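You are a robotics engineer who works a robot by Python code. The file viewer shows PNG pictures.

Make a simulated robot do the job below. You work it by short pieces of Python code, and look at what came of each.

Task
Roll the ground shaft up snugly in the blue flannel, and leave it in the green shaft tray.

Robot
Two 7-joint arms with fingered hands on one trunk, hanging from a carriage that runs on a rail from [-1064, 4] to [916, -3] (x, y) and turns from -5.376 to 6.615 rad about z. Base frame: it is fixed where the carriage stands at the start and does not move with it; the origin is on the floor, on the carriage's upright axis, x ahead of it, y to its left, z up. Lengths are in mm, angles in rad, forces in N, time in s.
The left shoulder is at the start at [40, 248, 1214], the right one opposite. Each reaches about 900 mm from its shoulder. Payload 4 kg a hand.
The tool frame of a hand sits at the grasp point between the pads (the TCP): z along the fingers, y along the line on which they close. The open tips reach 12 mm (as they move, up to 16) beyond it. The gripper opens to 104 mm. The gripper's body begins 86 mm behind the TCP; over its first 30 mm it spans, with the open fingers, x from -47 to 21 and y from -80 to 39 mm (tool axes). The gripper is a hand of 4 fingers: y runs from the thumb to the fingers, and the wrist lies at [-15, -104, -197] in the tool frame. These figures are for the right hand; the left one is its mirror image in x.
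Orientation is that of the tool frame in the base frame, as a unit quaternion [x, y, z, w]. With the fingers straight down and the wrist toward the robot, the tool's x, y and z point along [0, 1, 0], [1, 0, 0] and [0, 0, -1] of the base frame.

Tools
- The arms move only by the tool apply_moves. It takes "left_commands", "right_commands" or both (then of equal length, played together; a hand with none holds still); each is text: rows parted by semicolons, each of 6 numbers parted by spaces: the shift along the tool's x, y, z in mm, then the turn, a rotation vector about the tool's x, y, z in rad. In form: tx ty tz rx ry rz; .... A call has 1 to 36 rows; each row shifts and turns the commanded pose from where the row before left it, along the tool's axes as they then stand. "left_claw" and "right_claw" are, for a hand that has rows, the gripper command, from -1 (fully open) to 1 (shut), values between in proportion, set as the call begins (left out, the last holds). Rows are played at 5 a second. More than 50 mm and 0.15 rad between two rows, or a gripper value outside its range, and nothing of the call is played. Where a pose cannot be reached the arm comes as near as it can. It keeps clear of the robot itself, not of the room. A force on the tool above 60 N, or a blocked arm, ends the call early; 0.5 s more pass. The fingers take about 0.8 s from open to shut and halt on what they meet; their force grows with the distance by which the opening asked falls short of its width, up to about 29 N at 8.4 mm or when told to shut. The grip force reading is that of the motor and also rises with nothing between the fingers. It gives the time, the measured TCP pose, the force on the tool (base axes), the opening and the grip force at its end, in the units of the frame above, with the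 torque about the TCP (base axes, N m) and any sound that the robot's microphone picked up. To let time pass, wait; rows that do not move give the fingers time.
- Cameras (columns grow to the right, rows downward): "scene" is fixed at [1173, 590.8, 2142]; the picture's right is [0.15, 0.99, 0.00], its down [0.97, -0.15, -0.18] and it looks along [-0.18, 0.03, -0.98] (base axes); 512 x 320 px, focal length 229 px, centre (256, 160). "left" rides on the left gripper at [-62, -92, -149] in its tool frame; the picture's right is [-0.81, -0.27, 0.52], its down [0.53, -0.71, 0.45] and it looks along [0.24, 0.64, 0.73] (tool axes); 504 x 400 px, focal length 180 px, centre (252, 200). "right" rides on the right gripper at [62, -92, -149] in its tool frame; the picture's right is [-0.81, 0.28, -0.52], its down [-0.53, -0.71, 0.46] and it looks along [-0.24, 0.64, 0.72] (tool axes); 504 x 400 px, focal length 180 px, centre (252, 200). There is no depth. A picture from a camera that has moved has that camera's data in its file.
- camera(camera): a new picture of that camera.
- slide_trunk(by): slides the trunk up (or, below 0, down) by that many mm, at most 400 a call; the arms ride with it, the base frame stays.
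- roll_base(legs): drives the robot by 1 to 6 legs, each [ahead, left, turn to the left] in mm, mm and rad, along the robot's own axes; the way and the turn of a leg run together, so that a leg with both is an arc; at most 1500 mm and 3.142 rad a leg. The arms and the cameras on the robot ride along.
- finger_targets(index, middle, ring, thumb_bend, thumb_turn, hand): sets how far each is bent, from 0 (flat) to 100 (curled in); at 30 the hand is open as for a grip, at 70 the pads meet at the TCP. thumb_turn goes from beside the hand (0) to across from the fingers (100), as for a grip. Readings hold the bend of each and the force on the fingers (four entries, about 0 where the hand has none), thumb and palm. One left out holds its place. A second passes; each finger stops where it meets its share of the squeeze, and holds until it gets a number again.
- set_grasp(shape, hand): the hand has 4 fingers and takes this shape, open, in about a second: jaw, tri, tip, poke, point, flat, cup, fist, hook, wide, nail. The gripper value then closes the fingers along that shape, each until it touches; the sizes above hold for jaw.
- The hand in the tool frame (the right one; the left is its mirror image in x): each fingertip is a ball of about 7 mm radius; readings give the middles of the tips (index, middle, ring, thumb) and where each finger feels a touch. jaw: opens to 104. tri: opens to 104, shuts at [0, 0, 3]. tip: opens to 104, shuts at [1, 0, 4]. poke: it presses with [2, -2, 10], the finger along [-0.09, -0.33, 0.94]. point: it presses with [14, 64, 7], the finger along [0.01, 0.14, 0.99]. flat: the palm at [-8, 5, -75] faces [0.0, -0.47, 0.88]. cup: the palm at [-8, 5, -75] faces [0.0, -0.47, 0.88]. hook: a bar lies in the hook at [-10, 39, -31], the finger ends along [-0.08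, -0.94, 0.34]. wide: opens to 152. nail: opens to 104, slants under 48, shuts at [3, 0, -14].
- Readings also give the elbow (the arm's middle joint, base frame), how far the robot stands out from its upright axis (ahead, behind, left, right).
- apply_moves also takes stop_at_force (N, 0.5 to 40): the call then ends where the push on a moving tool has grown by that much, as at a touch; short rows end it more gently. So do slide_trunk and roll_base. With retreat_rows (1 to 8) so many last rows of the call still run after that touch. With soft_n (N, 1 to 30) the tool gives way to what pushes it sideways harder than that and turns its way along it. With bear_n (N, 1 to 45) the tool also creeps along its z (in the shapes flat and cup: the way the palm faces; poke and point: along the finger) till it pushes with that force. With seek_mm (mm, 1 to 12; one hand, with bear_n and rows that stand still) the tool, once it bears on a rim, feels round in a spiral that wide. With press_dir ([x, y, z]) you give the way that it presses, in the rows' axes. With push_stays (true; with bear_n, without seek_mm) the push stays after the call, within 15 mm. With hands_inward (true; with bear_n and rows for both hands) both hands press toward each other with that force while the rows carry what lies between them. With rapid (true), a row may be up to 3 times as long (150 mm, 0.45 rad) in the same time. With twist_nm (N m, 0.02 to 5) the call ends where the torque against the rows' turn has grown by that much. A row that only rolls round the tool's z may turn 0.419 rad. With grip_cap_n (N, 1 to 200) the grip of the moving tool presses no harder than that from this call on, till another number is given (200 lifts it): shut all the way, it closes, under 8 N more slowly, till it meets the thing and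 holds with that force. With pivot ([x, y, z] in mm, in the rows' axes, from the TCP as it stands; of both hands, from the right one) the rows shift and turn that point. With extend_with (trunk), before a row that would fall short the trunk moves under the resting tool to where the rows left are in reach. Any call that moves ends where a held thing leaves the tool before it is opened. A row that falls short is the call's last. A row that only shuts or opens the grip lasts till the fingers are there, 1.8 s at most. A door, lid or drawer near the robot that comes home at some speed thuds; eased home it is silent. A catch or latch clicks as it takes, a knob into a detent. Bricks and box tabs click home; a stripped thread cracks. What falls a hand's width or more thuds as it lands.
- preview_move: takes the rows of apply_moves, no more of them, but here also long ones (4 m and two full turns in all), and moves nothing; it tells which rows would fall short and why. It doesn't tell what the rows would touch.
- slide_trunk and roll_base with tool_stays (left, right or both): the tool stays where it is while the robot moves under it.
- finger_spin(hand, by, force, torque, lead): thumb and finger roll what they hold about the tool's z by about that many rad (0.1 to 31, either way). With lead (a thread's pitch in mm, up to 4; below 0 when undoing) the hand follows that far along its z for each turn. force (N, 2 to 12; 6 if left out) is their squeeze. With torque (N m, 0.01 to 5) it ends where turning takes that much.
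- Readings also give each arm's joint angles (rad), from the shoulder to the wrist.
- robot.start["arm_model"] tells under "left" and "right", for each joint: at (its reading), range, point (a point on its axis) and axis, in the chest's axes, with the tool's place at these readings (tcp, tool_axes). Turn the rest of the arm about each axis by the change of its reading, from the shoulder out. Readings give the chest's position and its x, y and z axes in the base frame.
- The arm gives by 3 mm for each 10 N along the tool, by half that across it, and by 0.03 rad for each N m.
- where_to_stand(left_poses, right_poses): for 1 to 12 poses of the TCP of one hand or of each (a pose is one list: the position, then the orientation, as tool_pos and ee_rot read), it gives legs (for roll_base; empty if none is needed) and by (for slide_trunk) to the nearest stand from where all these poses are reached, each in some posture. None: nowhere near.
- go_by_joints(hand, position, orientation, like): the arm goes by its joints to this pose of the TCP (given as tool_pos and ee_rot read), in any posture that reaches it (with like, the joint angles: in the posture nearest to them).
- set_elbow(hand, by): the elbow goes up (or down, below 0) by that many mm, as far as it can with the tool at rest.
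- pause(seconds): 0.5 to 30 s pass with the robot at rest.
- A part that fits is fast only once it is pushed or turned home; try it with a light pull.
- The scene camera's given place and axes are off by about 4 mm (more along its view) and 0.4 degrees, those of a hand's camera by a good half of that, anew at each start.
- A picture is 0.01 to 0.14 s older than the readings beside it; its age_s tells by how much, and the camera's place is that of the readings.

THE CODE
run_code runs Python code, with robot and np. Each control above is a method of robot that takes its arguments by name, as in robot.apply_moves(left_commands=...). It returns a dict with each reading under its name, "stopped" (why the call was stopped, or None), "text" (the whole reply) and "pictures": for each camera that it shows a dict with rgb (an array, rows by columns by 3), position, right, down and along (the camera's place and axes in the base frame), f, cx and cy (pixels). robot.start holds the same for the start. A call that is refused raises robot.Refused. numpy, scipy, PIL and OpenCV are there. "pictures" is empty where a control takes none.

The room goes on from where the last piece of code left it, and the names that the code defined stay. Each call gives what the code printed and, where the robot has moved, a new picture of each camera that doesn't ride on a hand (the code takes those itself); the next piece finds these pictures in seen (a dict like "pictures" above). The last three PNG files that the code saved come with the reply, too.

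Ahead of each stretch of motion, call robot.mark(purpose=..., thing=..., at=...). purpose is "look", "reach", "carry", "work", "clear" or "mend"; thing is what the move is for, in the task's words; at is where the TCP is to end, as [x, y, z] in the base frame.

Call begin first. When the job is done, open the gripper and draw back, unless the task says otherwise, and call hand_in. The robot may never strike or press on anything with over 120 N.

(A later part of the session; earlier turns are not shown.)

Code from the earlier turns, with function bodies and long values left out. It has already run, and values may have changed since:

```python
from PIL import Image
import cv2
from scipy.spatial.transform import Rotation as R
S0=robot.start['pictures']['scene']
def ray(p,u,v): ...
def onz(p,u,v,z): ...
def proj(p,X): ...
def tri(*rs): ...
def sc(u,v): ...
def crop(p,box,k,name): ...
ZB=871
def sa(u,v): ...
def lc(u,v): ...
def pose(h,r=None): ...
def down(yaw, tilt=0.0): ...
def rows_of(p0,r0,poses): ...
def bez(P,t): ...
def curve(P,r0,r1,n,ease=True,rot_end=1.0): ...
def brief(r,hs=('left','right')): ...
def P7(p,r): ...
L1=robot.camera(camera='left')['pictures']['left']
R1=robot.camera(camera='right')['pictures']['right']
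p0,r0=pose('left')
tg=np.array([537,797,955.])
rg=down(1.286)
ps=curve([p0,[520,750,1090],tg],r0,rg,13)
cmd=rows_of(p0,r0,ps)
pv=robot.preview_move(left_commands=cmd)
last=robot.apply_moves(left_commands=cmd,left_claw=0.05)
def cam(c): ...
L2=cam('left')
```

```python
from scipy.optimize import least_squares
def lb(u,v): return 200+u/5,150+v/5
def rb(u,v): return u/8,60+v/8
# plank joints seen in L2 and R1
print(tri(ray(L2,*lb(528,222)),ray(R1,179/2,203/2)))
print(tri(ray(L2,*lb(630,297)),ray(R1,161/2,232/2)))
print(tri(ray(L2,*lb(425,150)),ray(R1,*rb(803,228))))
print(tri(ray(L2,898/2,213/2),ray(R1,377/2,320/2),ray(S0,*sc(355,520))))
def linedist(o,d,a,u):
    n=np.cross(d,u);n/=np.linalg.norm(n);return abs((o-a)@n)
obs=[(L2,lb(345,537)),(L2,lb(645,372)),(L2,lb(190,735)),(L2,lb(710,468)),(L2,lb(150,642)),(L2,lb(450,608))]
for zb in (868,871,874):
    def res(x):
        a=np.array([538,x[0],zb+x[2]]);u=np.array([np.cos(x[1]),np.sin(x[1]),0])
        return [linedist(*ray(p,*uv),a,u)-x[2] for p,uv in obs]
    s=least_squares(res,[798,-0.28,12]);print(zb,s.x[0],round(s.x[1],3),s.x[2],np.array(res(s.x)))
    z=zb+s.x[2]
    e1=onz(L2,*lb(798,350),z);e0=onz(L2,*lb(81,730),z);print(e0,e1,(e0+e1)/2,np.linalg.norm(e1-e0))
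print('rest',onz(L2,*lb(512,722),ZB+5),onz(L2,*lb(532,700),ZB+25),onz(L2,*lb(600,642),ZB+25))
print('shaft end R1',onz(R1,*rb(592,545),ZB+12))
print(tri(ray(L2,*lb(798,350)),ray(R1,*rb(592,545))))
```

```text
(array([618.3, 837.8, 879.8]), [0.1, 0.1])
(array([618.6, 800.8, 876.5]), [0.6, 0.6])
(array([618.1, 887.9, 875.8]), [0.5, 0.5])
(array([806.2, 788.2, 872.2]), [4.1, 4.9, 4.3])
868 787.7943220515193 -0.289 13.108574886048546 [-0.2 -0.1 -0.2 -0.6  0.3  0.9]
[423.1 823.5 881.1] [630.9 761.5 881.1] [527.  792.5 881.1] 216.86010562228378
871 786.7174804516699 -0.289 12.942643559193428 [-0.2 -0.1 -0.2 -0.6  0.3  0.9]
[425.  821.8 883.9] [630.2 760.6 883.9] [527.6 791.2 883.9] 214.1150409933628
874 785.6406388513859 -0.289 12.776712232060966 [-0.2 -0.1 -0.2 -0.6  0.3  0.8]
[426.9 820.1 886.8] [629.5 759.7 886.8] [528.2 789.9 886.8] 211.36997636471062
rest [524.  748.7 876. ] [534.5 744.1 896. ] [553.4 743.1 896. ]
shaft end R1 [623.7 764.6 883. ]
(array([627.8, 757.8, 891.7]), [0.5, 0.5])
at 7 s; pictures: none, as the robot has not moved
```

```python
def rect(p,z,x0,x1,y0,y1,k=1.0):
    xs=np.arange(x0,x1,1/k);ys=np.arange(y1,y0,-1/k)
    X,Y=np.meshgrid(xs,ys);W=np.stack([X,Y,np.full_like(X,z)],-1)
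    D=W-p['position'];zz=D@p['along']
    u=p['cx']+p['f']*(D@p['right'])/zz-0.5;v=p['cy']+p['f']*(D@p['down'])/zz-0.5
    u[zz<=0]=-10
    return cv2.remap(p['rgb'],u.astype(np.float32),v.astype(np.float32),cv2.INTER_CUBIC)
def grid(img,x0,x1,y0,y1,k,step=50):
    img=img.copy()
    for x in range(int(np.ceil(x0/step))*step,int(x1),step):
        u=int(round((x-x0)*k));cv2.line(img,(u,0),(u,8),(255,0,0),1);cv2.putText(img,str(x),(u+2,20),0,0.4,(200,0,0),1)
        for y in range(int(np.ceil(y0/step))*step,int(y1),step):
            v=int(round((y1-y)*k));cv2.drawMarker(img,(u,v),(255,0,0),0,5,1)
    for y in range(int(np.ceil(y0/step))*step,int(y1),step):
        v=int(round((y1-y)*k));cv2.putText(img,str(y),(0,v-2),0,0.4,(200,0,0),1)
    return img
B=(400,1120,530,1000)
ims=[grid(rect(p,875,*B,1.0),*B,1.0) for p in (L1,L2,R1,S0)]
Image.fromarray(np.vstack([np.hstack(ims[:2]),np.hstack(ims[2:])])).save('a.png')
```

```text
at 7 s; pictures: a.png
```

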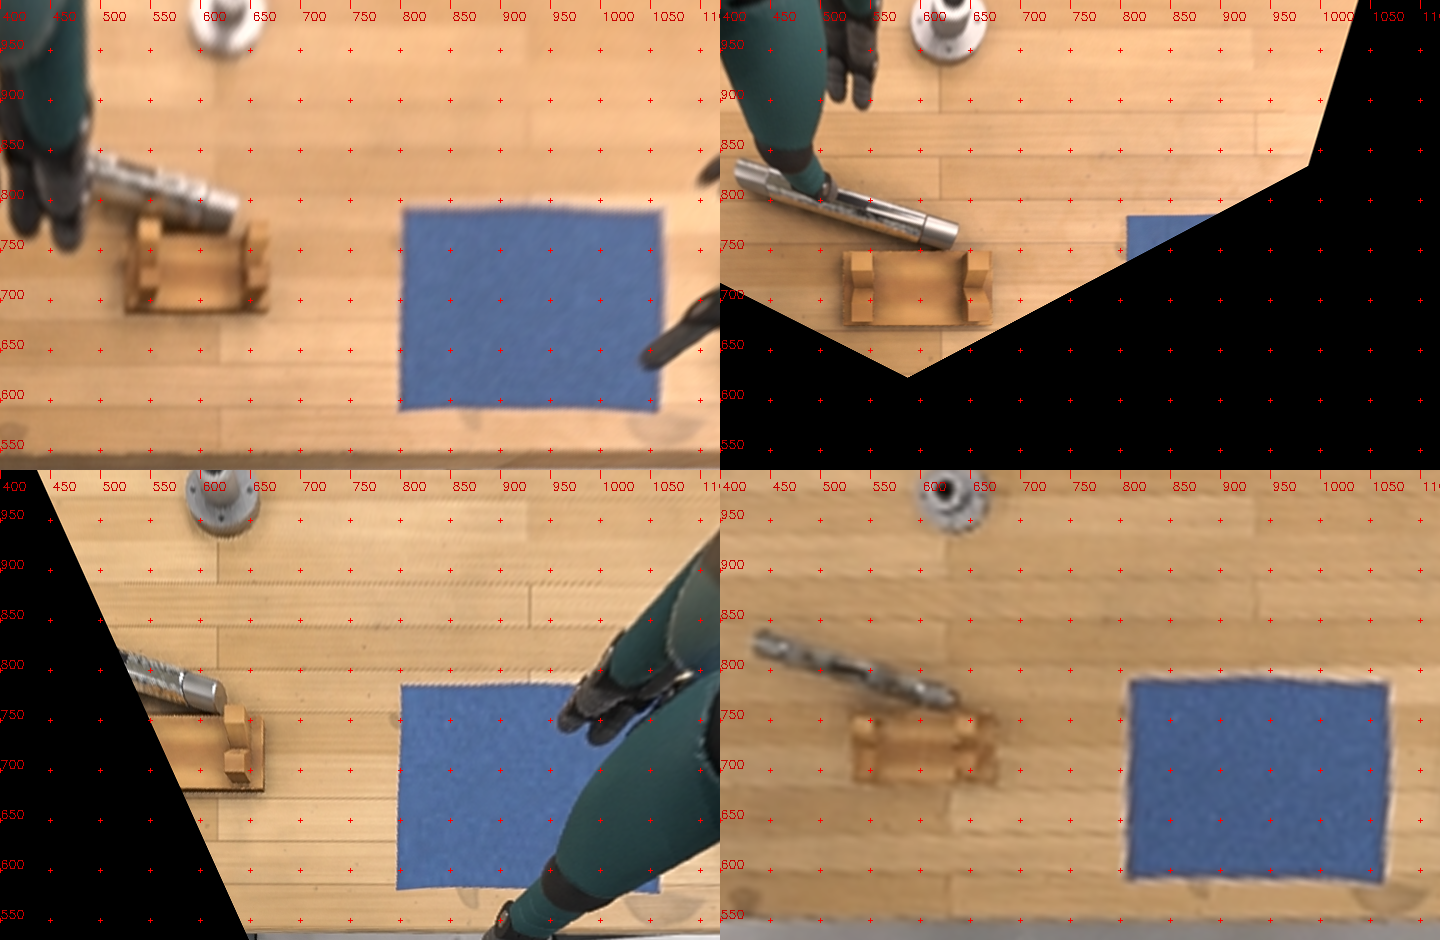

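```python
robot.mark(purpose='reach',thing='ground shaft',at=[529,788,890])
def claw(o): return float(np.clip(1-2*o/104,-1,1))
p0,r0=pose('left');rg=down(1.282)
ps=curve([p0,[529,788,940],[528.5,788,908]],r0,rg,4)
last=robot.apply_moves(left_commands=rows_of(p0,r0,ps),left_claw=claw(42))
brief(last,['left'])
L3=cam('left')
crop(L3,(180,130,400,350),5,'b.png')
```

```text
t 8.5 stopped None
left pos [527.8, 786.0, 907.7] q [0.143, 0.99, 0.003, 0.001] F [-0.3, -0.1, 0.1] T [0.01, 0.03, -0.02] open 42.5 grip 0.0
   bend [54.0, 54.0, 54.0, 53.0, 100.0] ff [0.0, 0.1, 0.0, 0.0, 0.1, 0.1] tips [[-6.3, 27.8, 4.5], [11.3, 27.7, 4.4], [27.8, 29.2, -0.3], [0.2, -28.9, 3.9]]
   joints [0.833, 0.942, -0.733, 1.304, 0.946, -1.019, 0.297] elbow [327.5, 373.8, 1092.2]
at 8 s; pictures: scene, b.png
```

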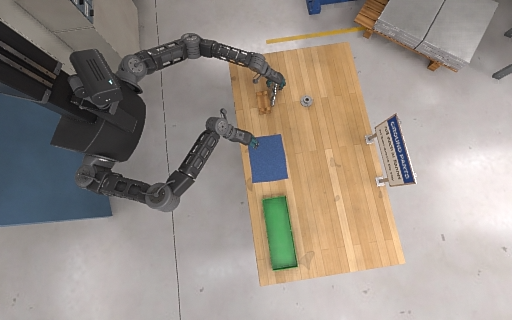

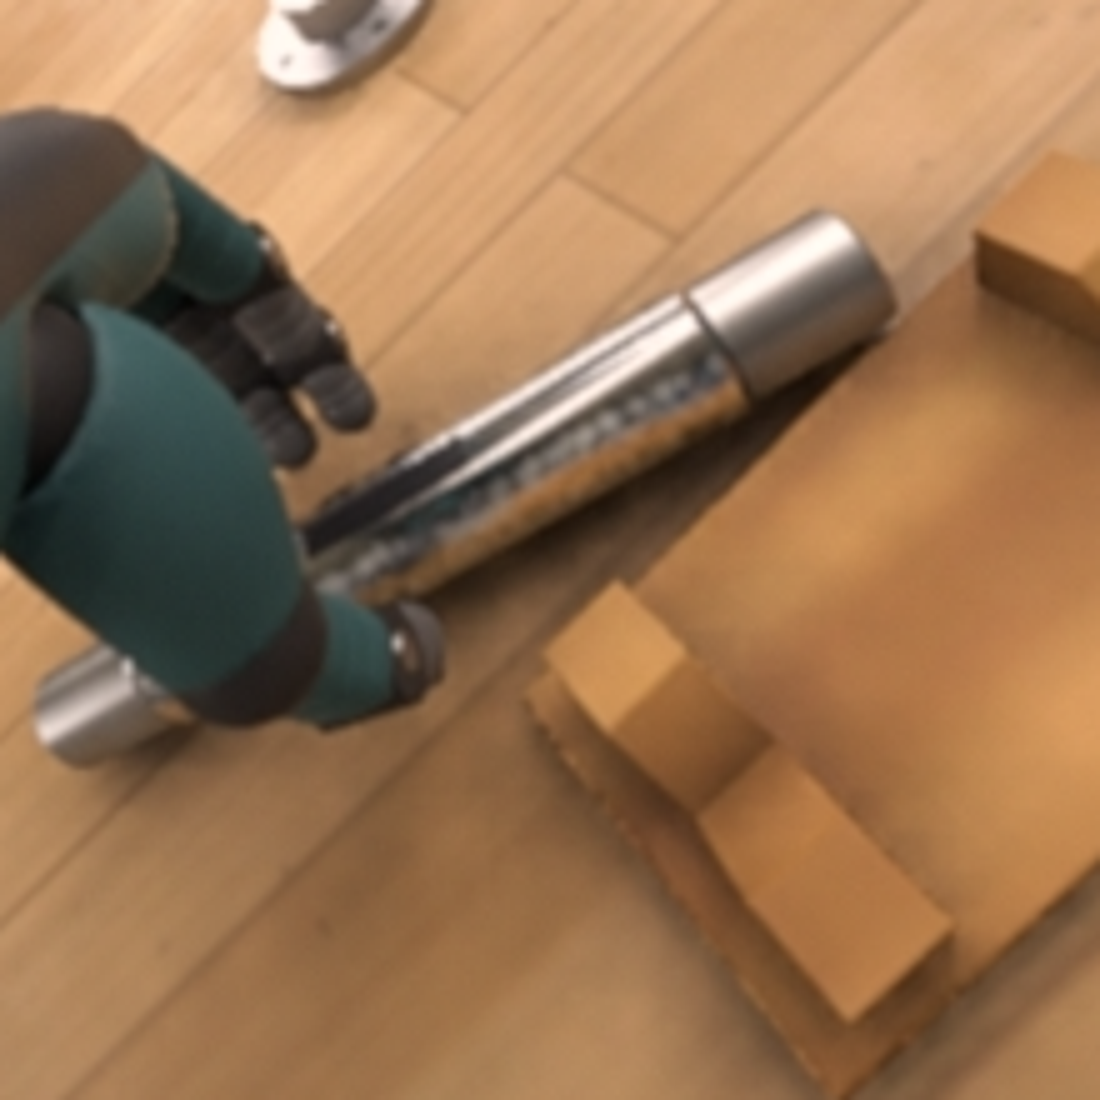

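```python
def l3(u,v): return 180+u/5,130+v/5
print(tri(ray(L2,*lb(528,222)),ray(L3,*l3(566,173))),tri(ray(L2,*lb(630,297)),ray(L3,*l3(677,240))),tri(ray(L2,*lb(425,150)),ray(L3,*l3(466,112))))
print(tri(ray(R1,179/2,203/2),ray(L3,*l3(566,173))),tri(ray(R1,161/2,232/2),ray(L3,*l3(677,240))))
obs=[(L3,l3(330,497)),(L3,l3(680,293)),(L3,l3(750,407)),(L3,l3(420,597)),(L3,l3(195,722)),(L3,l3(500,400))]
for zb in (871,875,879):
    def res(x):
        a=np.array([528,x[0],zb+x[2]]);u=np.array([np.cos(x[1]),np.sin(x[1]),0])
        return [linedist(*ray(p,*uv),a,u)-x[2] for p,uv in obs]
    s=least_squares(res,[790,-0.28,12]);print(zb,s.x[0],round(s.x[1],3),s.x[2],np.array(res(s.x)))
    z=zb+s.x[2]
    e1=onz(L3,*l3(858,270),z);e0=onz(L3,*l3(55,727),z);print(e0,e1,(e0+e1)/2,np.linalg.norm(e1-e0))
p,r=pose('left');T=np.array(last['left_fingertips']);W=p+r.apply(T)
print(W);print((proj(L3,W)-[180,130])*5)
```

```text
(array([616.7, 831.6, 889.3]), [0.2, 0.2]) (array([617.3, 796.1, 886.7]), [0.5, 0.5]) (array([617.1, 878.8, 886.5]), [0.9, 0.9])
(array([619. , 837.1, 881.7]), [1.0, 1.0]) (array([619.7, 799.3, 879.3]), [1.4, 1.4])
871 793.7351880774004 -0.292 14.169062872715346 [ 0.9 -0.7 -0.6  0.4  0.2 -0.3]
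[424.4 826.7 885.2] [632.  761.6 885.2] [528.2 794.1 885.2] 217.5409209943614
875 791.4740720185879 -0.292 13.864515573578391 [ 0.9 -0.7 -0.6  0.4  0.2 -0.3]
[427.3 823.5 888.9] [630.4 759.8 888.9] [528.9 791.6 888.9] 212.86513548729062
879 789.212955962337 -0.292 13.559968279469299 [ 0.9 -0.6 -0.6  0.4  0.2 -0.3]
[430.2 820.3 892.6] [628.9 758.  892.6] [529.6 789.2 892.6] 208.18934997385824
[[541.7 810.9 903.4]
 [524.8 815.8 903.5]
 [509.4 821.9 908.2]
 [519.4 758.4 903.6]]
[[366.9 411.8]
 [304.7 451.5]
 [235.3 474.9]
 [422.6 658.9]]
at 8 s; pictures: none, as the robot has not moved
```

```python
p0,r0=pose('left')
ps=[(np.array([529.3,788.6,900.]),r0),(np.array([529.3,788.6,895.]),r0),(np.array([529.3,788.6,892.]),r0),(np.array([529.3,788.6,889.]),r0),(np.array([529.3,788.6,886.5]),r0)]
last=robot.apply_moves(left_commands=rows_of(p0,r0,ps),stop_at_force=2.0)
print(last['text'])
```

```text
clock: 10.0
left_tool_pos: [529.1, 788.2, 891.0]
left_ee_rot: [0.143, 0.99, 0.002, 0.001]
left_wrist_force: [-0.1, 0.9, 1.4]
left_wrist_torque: [-0.01, 0.02, 0.04]
left_opening: 43.2
left_grip_force: 0.1
left_shape: jaw
left_bend: [54.0, 54.0, 54.0, 53.0, 100.0]
left_finger forces: [0.0, 0.0, 0.1, 0.1, 0.5, 0.0]
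left_fingertips: [[-6.3, 27.8, 4.5], [11.3, 27.7, 4.4], [27.8, 29.2, -0.3], [0.2, -28.9, 3.9]]
left_touch: [-, -, -, [-3.5, -32.4, 12.1]]
left_joint angles: [0.838, 0.932, -0.771, 1.271, 0.951, -0.979, 0.297]
left_elbow: [330.9, 375.2, 1089.4]
right_tool_pos: [852.0, 571.2, 1034.4]
right_ee_rot: [0.186, 0.983, 0.0, 0.0]
right_wrist_force: [-0.8, 0.5, -0.2]
right_wrist_torque: [0.01, 0.01, 0.03]
right_opening: 103.7
right_grip_force: 0.1
right_shape: jaw
right_bend: [30.0, 30.0, 30.0, 30.0, 97.0]
right_finger forces: [0.1, 0.1, 0.0, 0.1, 0.0, 0.0]
right_fingertips: [[5.8, 57.9, 3.1], [-10.0, 58.6, 4.1], [-28.4, 58.5, 0.3], [0.1, -58.8, 1.9]]
right_joint angles: [1.74, 0.14, -1.724, 1.477, -2.033, 1.328, -1.71]
right_elbow: [1090.9, 239.0, 1265.0]
left joints allow a turn about the tool's z of: [1.047, -1.745]
trunk travel left (down, up): [-336.0, 427.0]
robot x, y, heading: [721.2, -1.3, 1.206]
stands out: [733.0, 94.0, 574.0, 329.0]
chest position: [715.3, -1.9, 1213.8]
chest axes: [[0.3636, 0.9315, 0.0], [-0.9315, 0.3636, 0.0001], [0.0001, -0.0001, 1.0]]
stopped in row 5 (left hand): the force on the tool changed by as much as was asked; the commanded pose now lies on the row's line, as far along as the tool got
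at 10 s; pictures: scene
```

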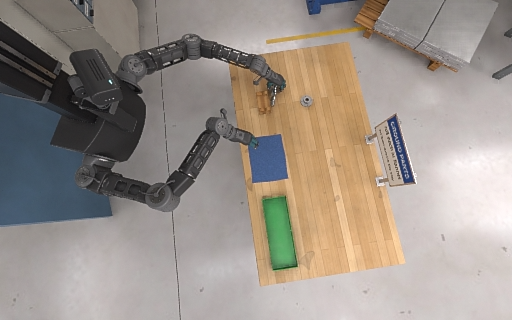

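```python
ZB=879.0
last=robot.apply_moves(left_commands='0 0 -0.8 0 0 0; 0 0 0 0 0 0; 0 0 0 0 0 0; 0 0 0 0 0 0',left_claw=1)
brief(last,['left']);print(last.get('left_touch'))
L4=cam('left')
crop(L4,(170,110,410,350),4,'b.png')
```

```text
t 12.9 stopped None
left pos [530.8, 788.7, 891.8] q [0.143, 0.99, 0.002, 0.001] F [-1.6, 0.0, -2.2] T [0.04, 0.0, 0.0] open 19.4 grip 29.3
   bend [63.0, 63.0, 63.0, 61.0, 100.0] ff [18.9, 7.8, 3.5, 0.1, 26.8, 0.0] tips [[-5.8, 16.9, 3.6], [9.8, 17.2, 4.1], [27.5, 15.9, 0.3], [-1.8, -18.1, 2.3]]
   joints [0.84, 0.929, -0.771, 1.271, 0.949, -0.981, 0.298] elbow [333.6, 376.8, 1090.9]
[[-7.1, 13.0, 2.5], [10.7, 12.0, 2.3], [27.0, 12.4, 0.2], [-1.9, -14.0, 1.2]]
at 13 s; pictures: scene, b.png
```

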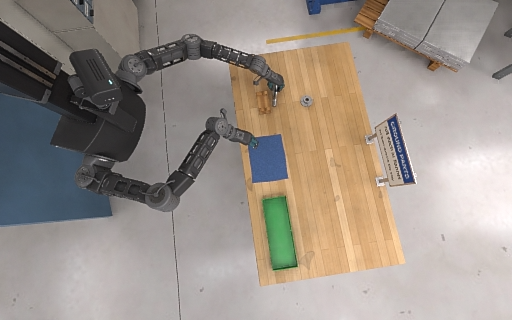

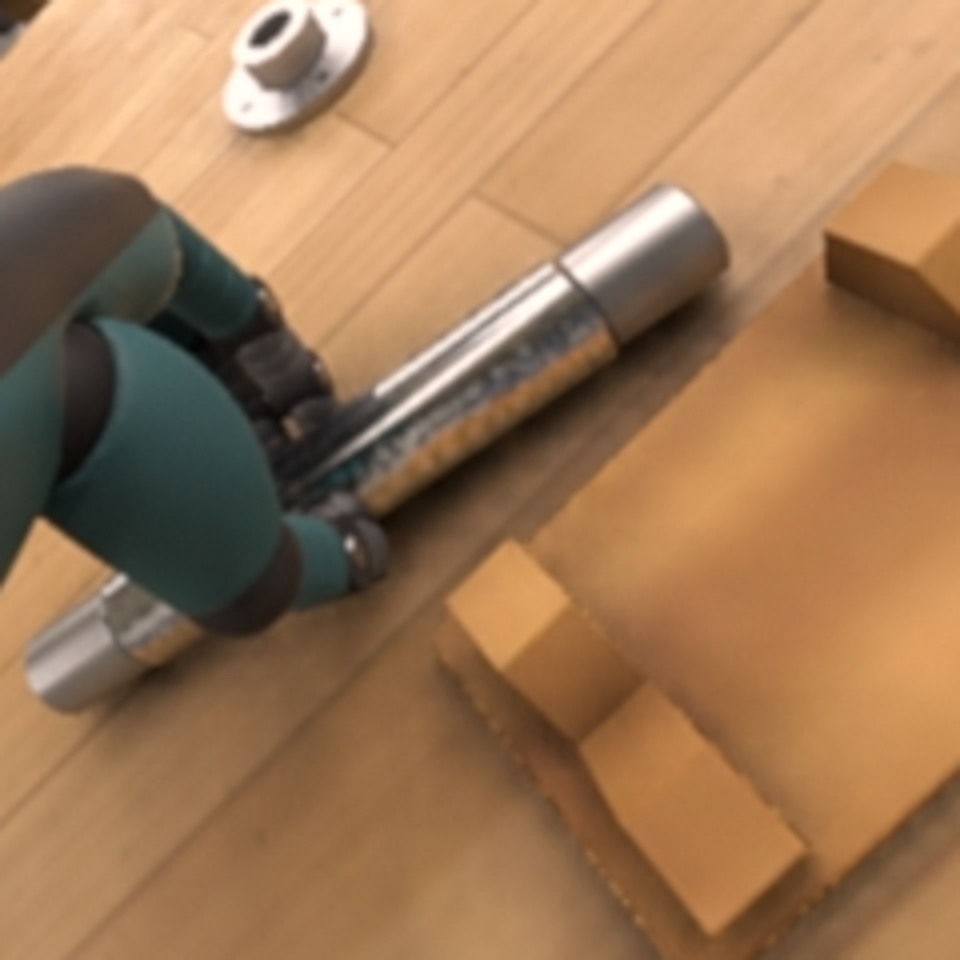

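```python
robot.mark(purpose='carry',thing='ground shaft',at=[932,655,895])
p0,r0=pose('left')
ps=[(p0+[0,0,dz],r0) for dz in (3,10,22,37,50,58)]
last=robot.apply_moves(left_commands=rows_of(p0,r0,ps))
brief(last,['left']);print(last.get('left_touch'))
L5=cam('left')
crop(L5,(170,110,410,350),4,'b.png')
```

```text
t 15.3 stopped None
left pos [528.4, 787.8, 952.1] q [0.143, 0.99, 0.0, 0.002] F [-0.5, -0.3, -9.0] T [0.01, 0.12, 0.01] open 18.9 grip 29.3
   bend [63.0, 63.0, 63.0, 61.0, 100.0] ff [15.8, 8.3, 4.7, 0.0, 27.3, 0.0] tips [[-7.2, 17.3, 3.6], [9.8, 17.2, 4.1], [28.5, 17.5, -0.2], [-0.8, -18.5, 1.9]]
   joints [0.909, 0.96, -0.735, 1.321, 0.981, -1.1, 0.288] elbow [325.8, 380.8, 1109.5]
[[-6.4, 12.9, 1.9], [9.3, 12.9, 2.5], [27.1, 12.4, -0.8], [-1.2, -14.3, -0.2]]
at 15 s; pictures: scene, b.png
```

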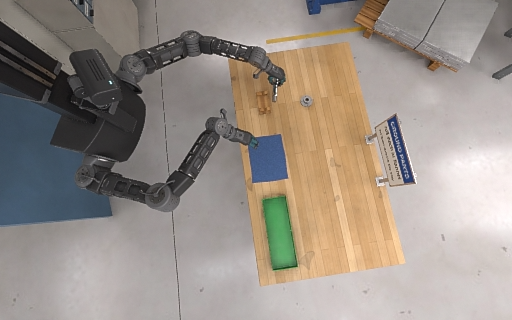

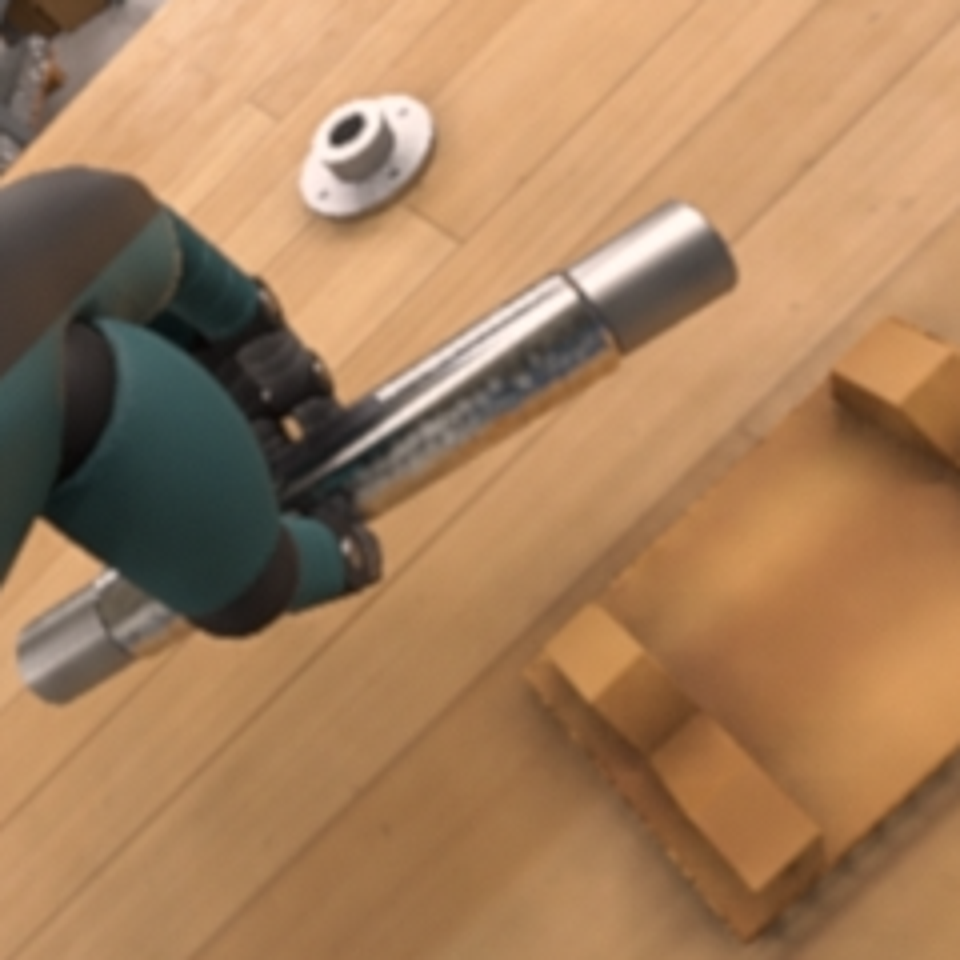

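```python
last=robot.roll_base(legs=[[35.5,-190,0.368]])
brief(last);print(last['left_touch'],last['robot x, y, heading'],last['chest position'],last['chest axes'])
L6=cam('left');R6=cam('right')
crop(L6,(0,0,504,400),2,'a.png');crop(R6,(0,0,504,400),2,'b.png')
```

```text
t 17.4 stopped None
left pos [455.3, 672.0, 951.6] q [-0.034, 0.999, 0.001, 0.002] F [0.0, -0.3, -8.8] T [0.01, 0.06, 0.02] open 18.8 grip 29.1
   bend [63.0, 63.0, 63.0, 61.0, 100.0] ff [16.0, 8.1, 4.8, 0.1, 27.0, 0.0] tips [[-7.2, 17.3, 3.6], [9.8, 17.2, 4.1], [28.5, 17.5, -0.2], [-0.8, -18.5, 1.9]]
   joints [0.909, 0.96, -0.735, 1.323, 0.981, -1.1, 0.288] elbow [408.7, 217.8, 1106.5]
right pos [834.6, 582.4, 1034.2] q [0.009, 1.0, -0.001, 0.0] F [-0.3, 0.2, -0.5] T [-0.01, -0.04, 0.02] open 103.7 grip 0.0
   bend [30.0, 30.0, 30.0, 30.0, 97.0] ff [0.0, 0.0, 0.1, 0.1, 0.0, 0.0] tips [[5.8, 57.9, 3.1], [-10.0, 58.6, 4.1], [-28.4, 58.5, 0.3], [0.1, -58.8, 1.9]]
   joints [1.74, 0.14, -1.724, 1.477, -2.033, 1.328, -1.71] elbow [1177.8, 355.8, 1265.9]
[[-7.2, 12.2, 1.6], [9.8, 13.2, 2.1], [26.8, 12.4, 0.5], [0.1, -14.4, -0.3]] [906.8, -1.9, 1.554] [906.6, -5.4, 1214.4] [[0.0165, 0.9999, -0.0006], [-0.9999, 0.0165, -0.0002], [-0.0002, 0.0006, 1.0]]
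at 17 s; pictures: scene, a.png, b.png
```

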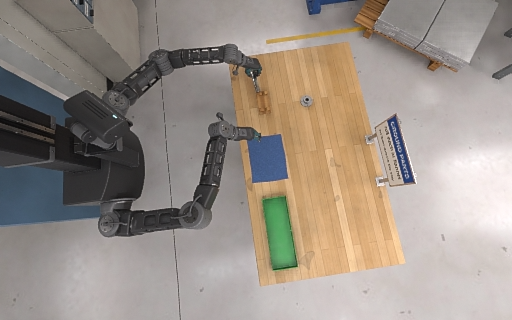

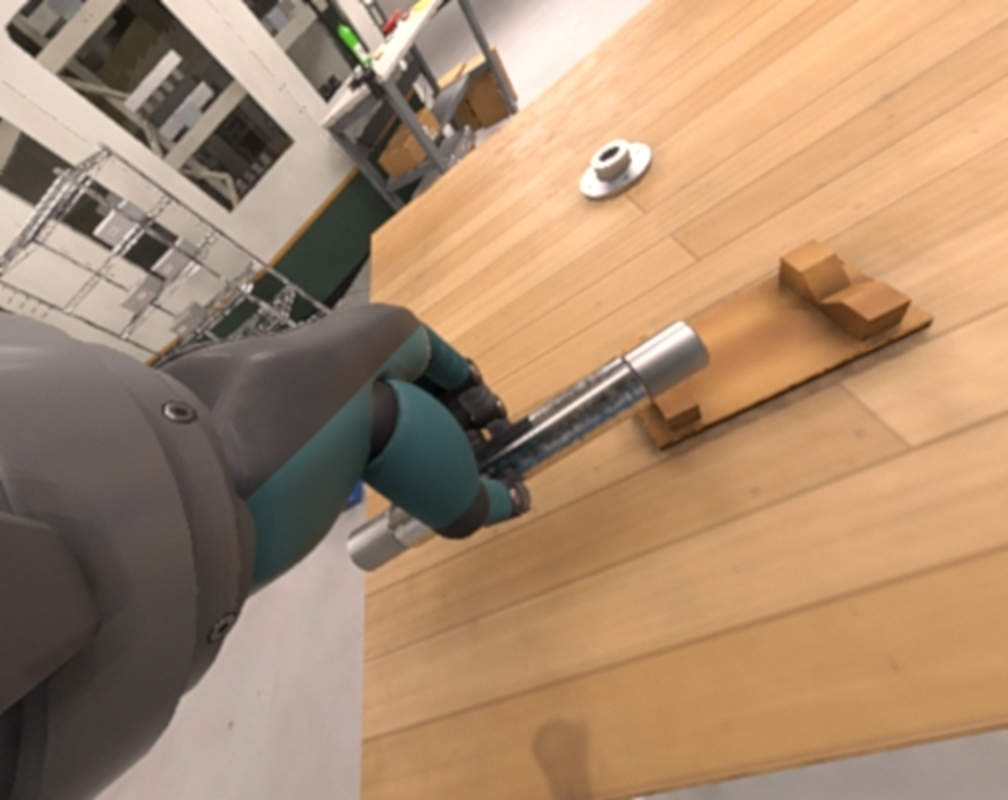

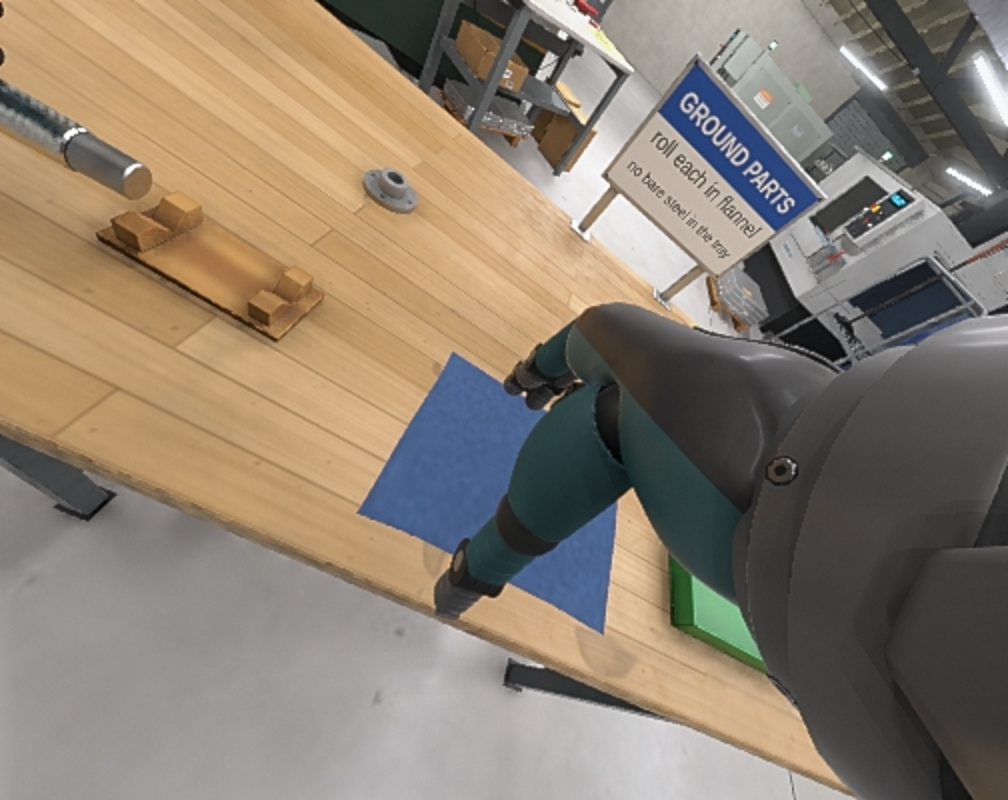

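```python
B=(480,1120,520,900)
ims=[grid(rect(p,879,*B,1.2),*B,1.2) for p in (L1,L6,R1,R6)]
Image.fromarray(np.vstack([np.hstack(ims[:2]),np.hstack(ims[2:])])).save('a.png')
for p,pts in [(R6,[(357,512),(453,352),(604,634)]),(R1,[(334,515),(377,320),(589,540)]),(L1,[(723,254),(611,229),(852,106),(709,116)]),(L2,[(898,213)])]:
    print([onz(p,u/2,v/2,880) for u,v in pts])
crop(L6,(165,145,365,295),6,'b.png')
crop(R6,(0,20,100,120),8,'c.png')
```

```text
[array([794. , 577.9, 880. ]), array([799.2, 778. , 880. ]), array([1052.6,  574.9,  880. ])]
[array([796.2, 579.7, 880. ]), array([800.3, 779.4, 880. ]), array([1053. ,  575.5,  880. ])]
[array([796.4, 586.8, 880. ]), array([801.8, 783.9, 880. ]), array([1051.8,  585.9,  880. ]), array([1053.7,  784.2,  880. ])]
[array([802. , 782.6, 880. ])]
at 17 s; pictures: a.png, b.png, c.png
```

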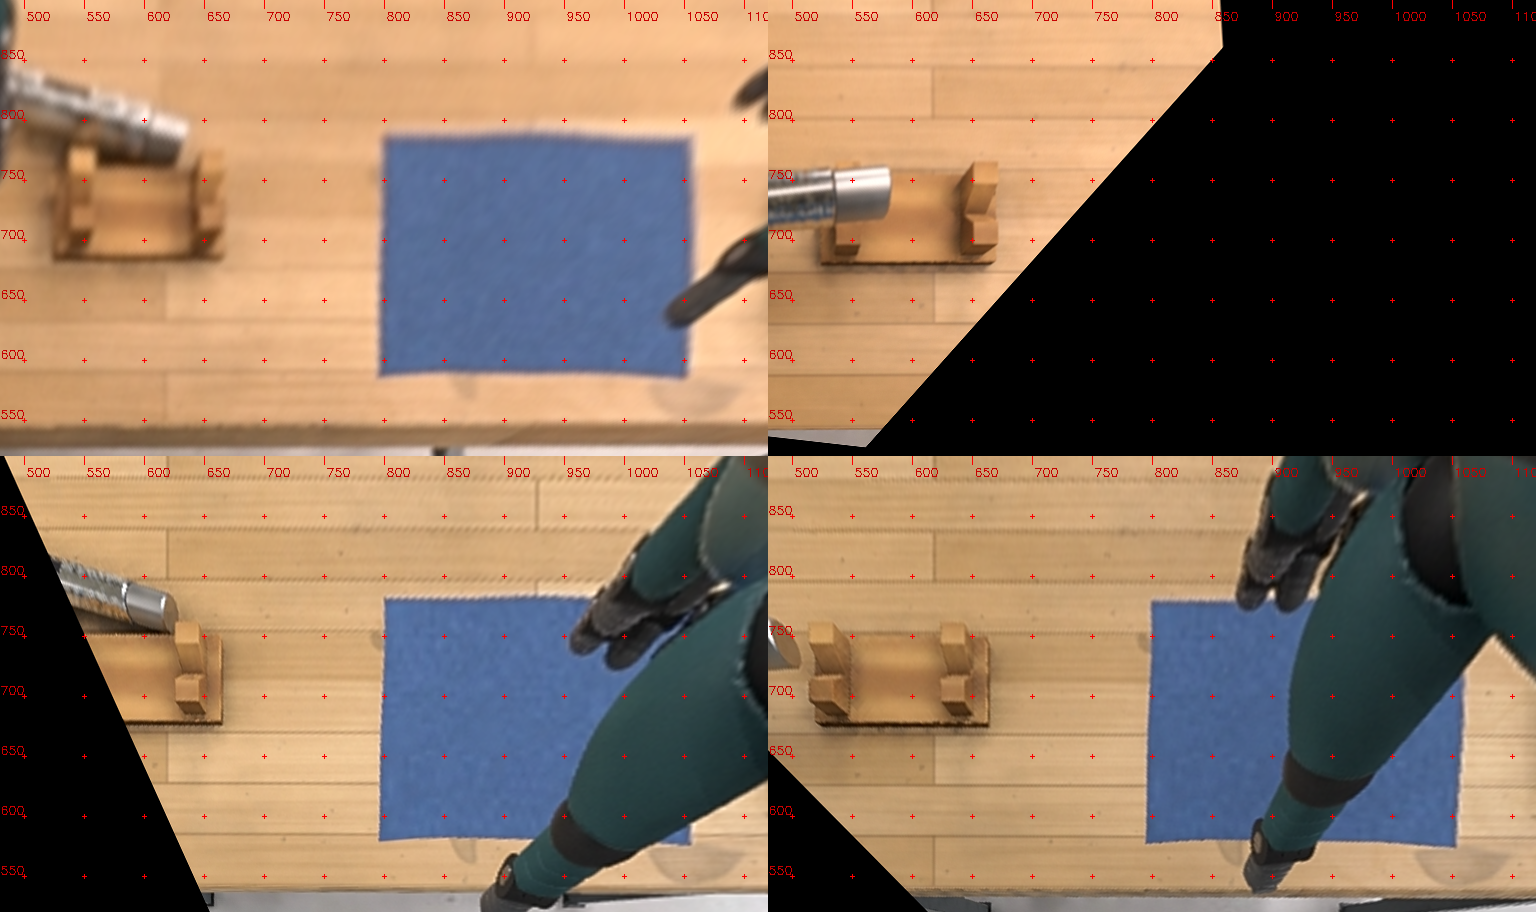

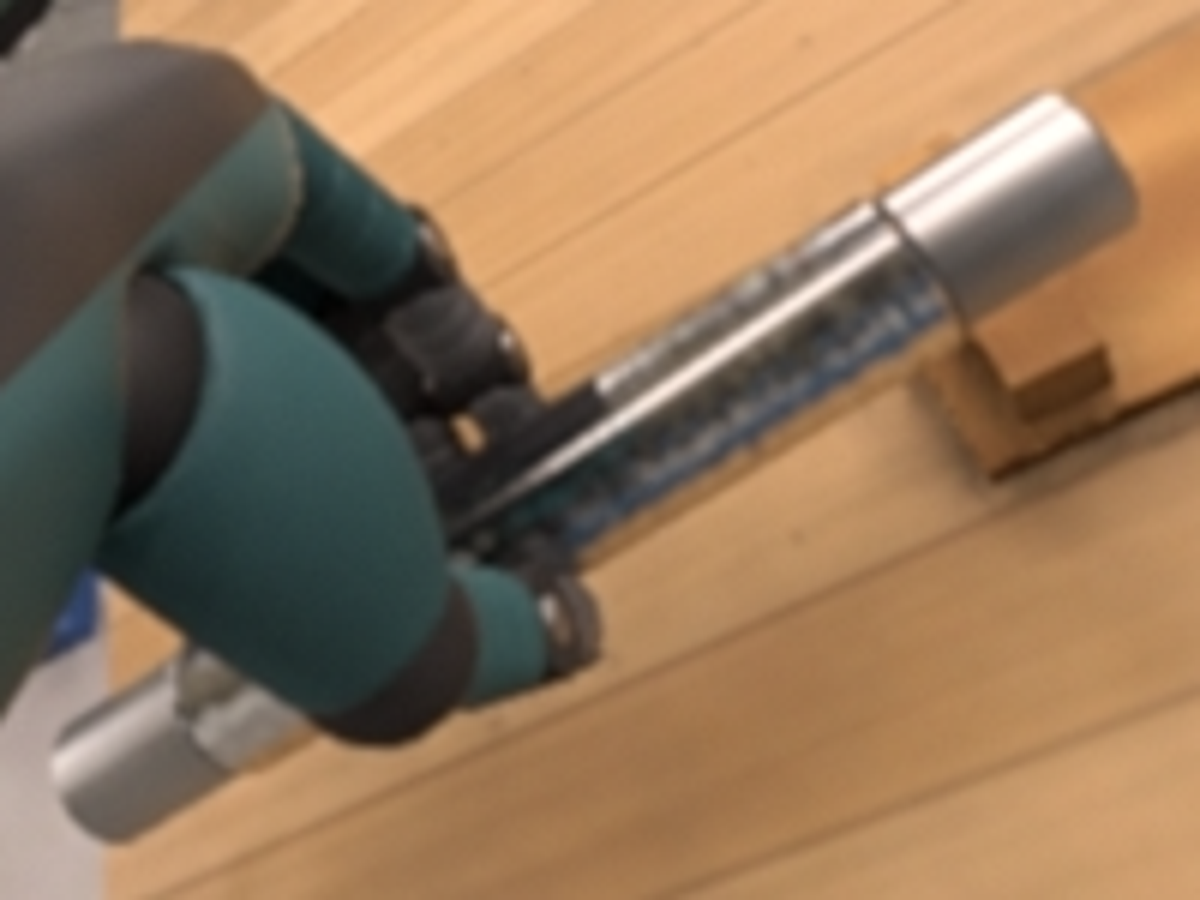

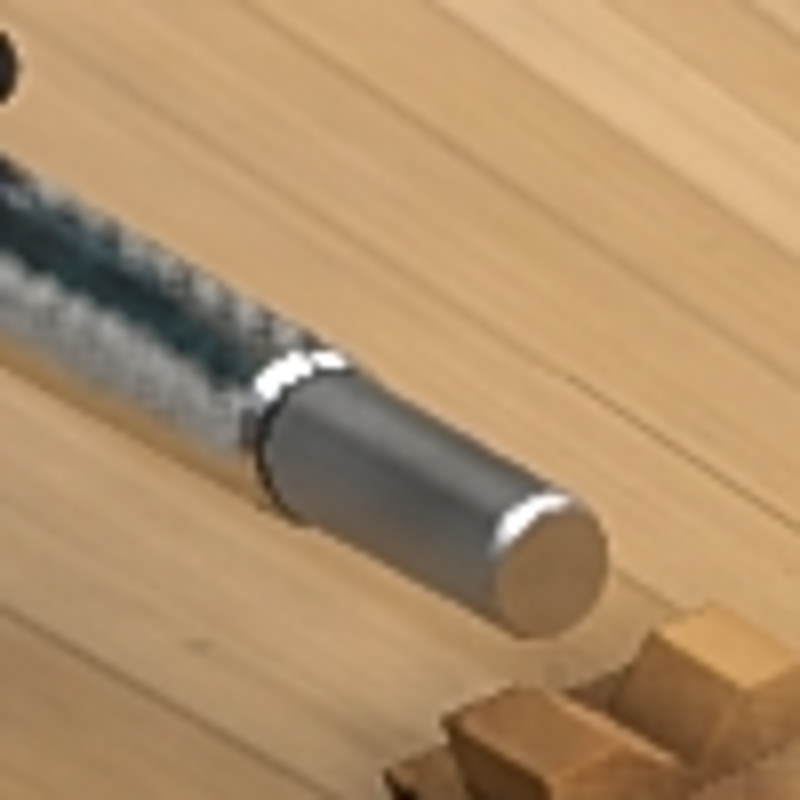

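```python
def l6(u,v): return 165+u/6,145+v/6
pL,rL=pose('left')
E,err=tri(ray(L6,*l6(1095,154)),ray(R6,552/8,20+572/8));print(E,err,rL.inv().apply(E-pL))
obs=[(L6,l6(870,202)),(L6,l6(595,378)),(L6,l6(700,312)),(L6,l6(968,338)),(L6,l6(585,582)),(L6,l6(780,462)),(L6,l6(235,772)),(L6,l6(180,655)),(R6,(300/8,20+522/8)),(R6,(20/8,20+372/8)),(R6,(320/8,20+345/8)),(R6,(30/8,20+172/8))]
def ax(x): 
    a=pL+rL.apply([0,x[0],x[1]]);u=rL.apply([1,x[2],x[3]]);return a,u/np.linalg.norm(u)
def res(x):
    a,u=ax(x);return [(linedist(*ray(p,*uv),a,u)-13.5)*(1 if p is L6 else 0.3) for p,uv in obs]+[(x[0]+0.7)*.5,(x[1]-0)*.3]
s=least_squares(res,[0,0,0,0]);print(np.round(s.x,3).tolist(),np.array(res(s.x)))
a,u=ax(s.x)
for uv in (l6(1095,154),l6(86,804)):
    X,_=tri(ray(L6,*uv),(a,u));print(X,rL.inv().apply(X-pL))
```

```text
[559.5 686.2 951.6] [2.3, 2.3] [-104.9    7.     0.5]
[4.371, -3.023, -0.021, -0.013] [ 0.1  0.2 -0.  -1.6  0.5 -0.  -2.3 -1.3  0.7  0.9 -1.1 -0.9  2.5 -0.9]
[559.4 686.3 954.1] [-104.8    7.2   -2.1]
[350.5 666.1 955. ] [104.9   1.3  -3.8]
at 17 s; pictures: none, as the robot has not moved
```

```python
views={'L1':L1,'L2':L2,'L3':L3,'L5':L5,'L6':L6,'R1':R1,'R6':R6}
# hand picked pixel observations (full-res pixels)
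O={
 'cNL':{'L1':(723/2,254/2),'R1':(334/2,515/2),'R6':(357/2,512/2)},
 'cFL':{'L1':(611/2,229/2),'R1':(377/2,320/2),'R6':(453/2,352/2),'L2':(898/2,213/2)},
 'cNR':{'L1':(852/2,106/2),'R1':(589/2,540/2),'R6':(604/2,634/2)},
 'j1':{'L2':lb(528,222),'L3':l3(566,173),'R1':(179/2,203/2),'L6':(672/2,235/2),'R6':(332/2,230/2)},
 'j2':{'L2':lb(630,297),'L3':l3(677,240),'R1':(161/2,232/2),'L6':(694/2,259/2),'R6':(310/2,245/2)},
 'j3':{'L2':lb(425,150),'L3':l3(466,112),'L5':(170+463/4,110+242/4),'R1':rb(803,228),'L6':(644/2,211/2),'R6':(353/2,215/2)},
 'j4':{'L6':(842/2,383/2),'R6':(216/2,317/2),'R1':(75/2,352/2)},
 'j5':{'L6':(910/2,445/2),'R6':(174/2,347/2),'R1':(36/2,408/2)},
}
for k,v in O.items(): print(k,{n:onz(views[n],*uv,879)[:2].round(1).tolist() for n,uv in v.items()})
def corr(p,x):
    M=np.stack([p['right'],p['down'],p['along']],1);M2=M@R.from_rotvec(x[3:6]).as_matrix()
    q=dict(p);q['position']=p['position']+M@x[:3];q['right'],q['down'],q['along']=M2.T;return q
keys=list(O)
def res(x):
    out=[]
    for i,k in enumerate(keys):
        X=np.r_[x[12+2*i:14+2*i],880 if k[0]=='c' else 879]
        for n,uv in O[k].items():
            q=corr(views[n],x[:6] if n[0]=='L' else x[6:12]);out+=list((proj(q,X)-uv)/0.7)
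    q=corr(L6,x[:6])
    for p,uv in obs[:8]:
        a=pL+rL.apply([0,-0.7,x[-1]]);u=rL.apply([1,x[-2],x[-3]]);u/=np.linalg.norm(u)
        out.append((linedist(*ray(q,*uv),a,u)-13.5)/1.5)
    out+=[x[-1]/1.0,x[-3]/0.01]
    out+=list(x[:3]/2.3)+list(x[3:6]/0.004)+list(x[6:9]/2.3)+list(x[9:12]/0.004)
    return np.array(out)
x0=np.r_[np.zeros(12),np.concatenate([onz(views[list(O[k])[0]],*list(O[k].values())[0],879)[:2] for k in keys]),0,-0.02,0]
s=least_squares(res,x0,x_scale=np.r_[[1]*3,[.002]*3,[1]*3,[.002]*3,[1]*16,.01,.01,1]);x=s.x
print(np.round(x[:12],4).tolist(),np.round(x[-3:],3).tolist());print(dict(zip(keys,x[12:28].reshape(-1,2).round(1).tolist())));print(np.sqrt(np.mean(res(x)**2)),res(x))
CAL={'left':x[:6].copy(),'right':x[6:12].copy()}
```

```text
cNL {'L1': [797.2, 587.5], 'R1': [796.3, 580.0], 'R6': [794.1, 578.2]}
cFL {'L1': [802.6, 785.0], 'R1': [800.5, 780.3], 'R6': [799.3, 779.0], 'L2': [803.1, 783.0]}
cNR {'L1': [1053.3, 586.5], 'R1': [1054.0, 575.7], 'R6': [1053.5, 575.2]}
j1 {'L2': [618.6, 838.4], 'L3': [620.3, 840.9], 'R1': [617.9, 838.6], 'L6': [617.5, 842.9], 'R6': [617.9, 834.8]}
j2 {'L2': [618.4, 800.1], 'L3': [620.4, 801.1], 'R1': [619.6, 797.8], 'L6': [615.3, 806.0], 'R6': [616.9, 796.0]}
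j3 {'L2': [617.7, 885.8], 'L3': [620.4, 887.1], 'L5': [620.4, 884.6], 'R1': [619.6, 883.2], 'L6': [616.8, 891.5], 'R6': [618.4, 878.1]}
j4 {'L6': [619.1, 671.8], 'R6': [618.5, 666.9], 'R1': [619.9, 670.1]}
j5 {'L6': [618.6, 632.8], 'R6': [617.9, 627.3], 'R1': [620.5, 627.7]}
[2.5728, 4.6441, -2.8655, 0.0013, 0.0084, 0.0047, 0.167, 2.9821, -0.6901, -0.0006, -0.0019, -0.0012] [0.0, -0.008, 0.061]
{'cNL': [795.7, 575.4], 'cFL': [800.4, 773.4], 'cNR': [1051.7, 572.3], 'j1': [619.2, 831.4], 'j2': [618.7, 793.1], 'j3': [619.6, 876.9], 'j4': [620.7, 664.2], 'j5': [620.0, 624.6]}
0.8873550106927144 [-0.  -0.3 -0.6  0.7  0.8 -0.5 -1.4  0.   0.1  0.9  0.1  0.3 -0.1 -0.
  0.7 -0.9 -0.2 -0.  -0.6 -0.6 -0.5 -1.4 -0.1  0.7  0.2  1.5 -0.1  1.1
  0.3 -0.5 -0.3 -1.3 -1.2  0.6 -1.3 -0.4  2.8  1.1  0.8 -0.4  0.9 -1.2
 -0.2  0.6 -1.5 -0.1 -0.6  0.5  1.3  1.4  1.  -1.1 -0.5 -0.4  1.2 -0.3
 -0.6  1.7  0.7  0.5  1.2 -0.3 -0.9 -1.1 -0.1  0.  -0.2 -0.8  0.6  0.2
 -1.3 -0.9  0.1  0.   1.1  2.  -1.2  0.3  2.1  1.2  0.1  1.3 -0.3 -0.2
 -0.5 -0.3]
at 17 s; pictures: none, as the robot has not moved
```

```python
def cam(c):
    p=robot.camera(camera=c)['pictures'][c]
    return corr(p,CAL[c]) if c in CAL else p
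H=np.pi/2
pl,rl=pose('left');pr,rr=pose('right')
def pv2(Ls,Rs):
    return robot.preview_move(left_commands=rows_of(pl,rl,Ls),right_commands=rows_of(pr,rr,Rs))['text']
xc=925.5
for dx,yw in [(70,0),(85,0),(100,0),(70,0.2),(65,0.35),(80,0.2)]:
    Ls=[(np.array([600,660,950.]),down(H)),(np.array([xc-dx,600,930.]),down(H-yw)),(np.array([xc-dx,600,892.]),down(H-yw)),(np.array([xc-dx,690,925.]),down(H-yw))]
    Rs=[(np.array([1100,600,1000.]),down(H)),(np.array([xc+dx,600,930.]),down(H+yw)),(np.array([xc+dx,600,892.]),down(H+yw)),(np.array([xc+dx,690,925.]),down(H+yw))]
    print(dx,yw,pv2(Ls,Rs))
```

```text
70 0 every row is in reach
left fingertips at the last pose, as now bent (base frame): [[863.0, 707.0, 922.0], [846.0, 707.0, 922.0], [828.0, 707.0, 926.0], [857.0, 672.0, 924.0]]
right fingertips at the last pose, as now bent (base frame): [[989.0, 748.0, 922.0], [1006.0, 749.0, 921.0], [1023.0, 749.0, 925.0], [995.0, 631.0, 923.0]]
85 0 every row is in reach
left fingertips at the last pose, as now bent (base frame): [[848.0, 707.0, 922.0], [831.0, 707.0, 922.0], [813.0, 707.0, 926.0], [842.0, 672.0, 924.0]]
right fingertips at the last pose, as now bent (base frame): [[1004.0, 748.0, 922.0], [1021.0, 749.0, 921.0], [1038.0, 749.0, 925.0], [1010.0, 631.0, 923.0]]
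100 0 every row is in reach
left fingertips at the last pose, as now bent (base frame): [[833.0, 707.0, 922.0], [816.0, 707.0, 922.0], [798.0, 707.0, 926.0], [827.0, 672.0, 924.0]]
right fingertips at the last pose, as now bent (base frame): [[1019.0, 748.0, 922.0], [1036.0, 749.0, 921.0], [1053.0, 749.0, 925.0], [1025.0, 631.0, 923.0]]
70 0.2 every row is in reach
left fingertips at the last pose, as now bent (base frame): [[866.0, 706.0, 922.0], [850.0, 709.0, 922.0], [832.0, 713.0, 926.0], [854.0, 672.0, 924.0]]
right fingertips at the last pose, as now bent (base frame): [[978.0, 746.0, 922.0], [994.0, 750.0, 921.0], [1011.0, 754.0, 925.0], [1007.0, 633.0, 923.0]]
65 0.35 every row is in reach
left fingertips at the last pose, as now bent (base frame): [[874.0, 704.0, 922.0], [858.0, 710.0, 922.0], [841.0, 716.0, 926.0], [856.0, 673.0, 924.0]]
right fingertips at the last pose, as now bent (base frame): [[965.0, 743.0, 922.0], [980.0, 750.0, 921.0], [996.0, 755.0, 925.0], [1010.0, 635.0, 923.0]]
80 0.2 every row is in reach
left fingertips at the last pose, as now bent (base frame): [[856.0, 706.0, 922.0], [840.0, 709.0, 922.0], [822.0, 713.0, 926.0], [844.0, 672.0, 924.0]]
right fingertips at the last pose, as now bent (base frame): [[988.0, 746.0, 922.0], [1004.0, 750.0, 921.0], [1021.0, 754.0, 925.0], [1017.0, 633.0, 923.0]]
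at 17 s; pictures: scene
```

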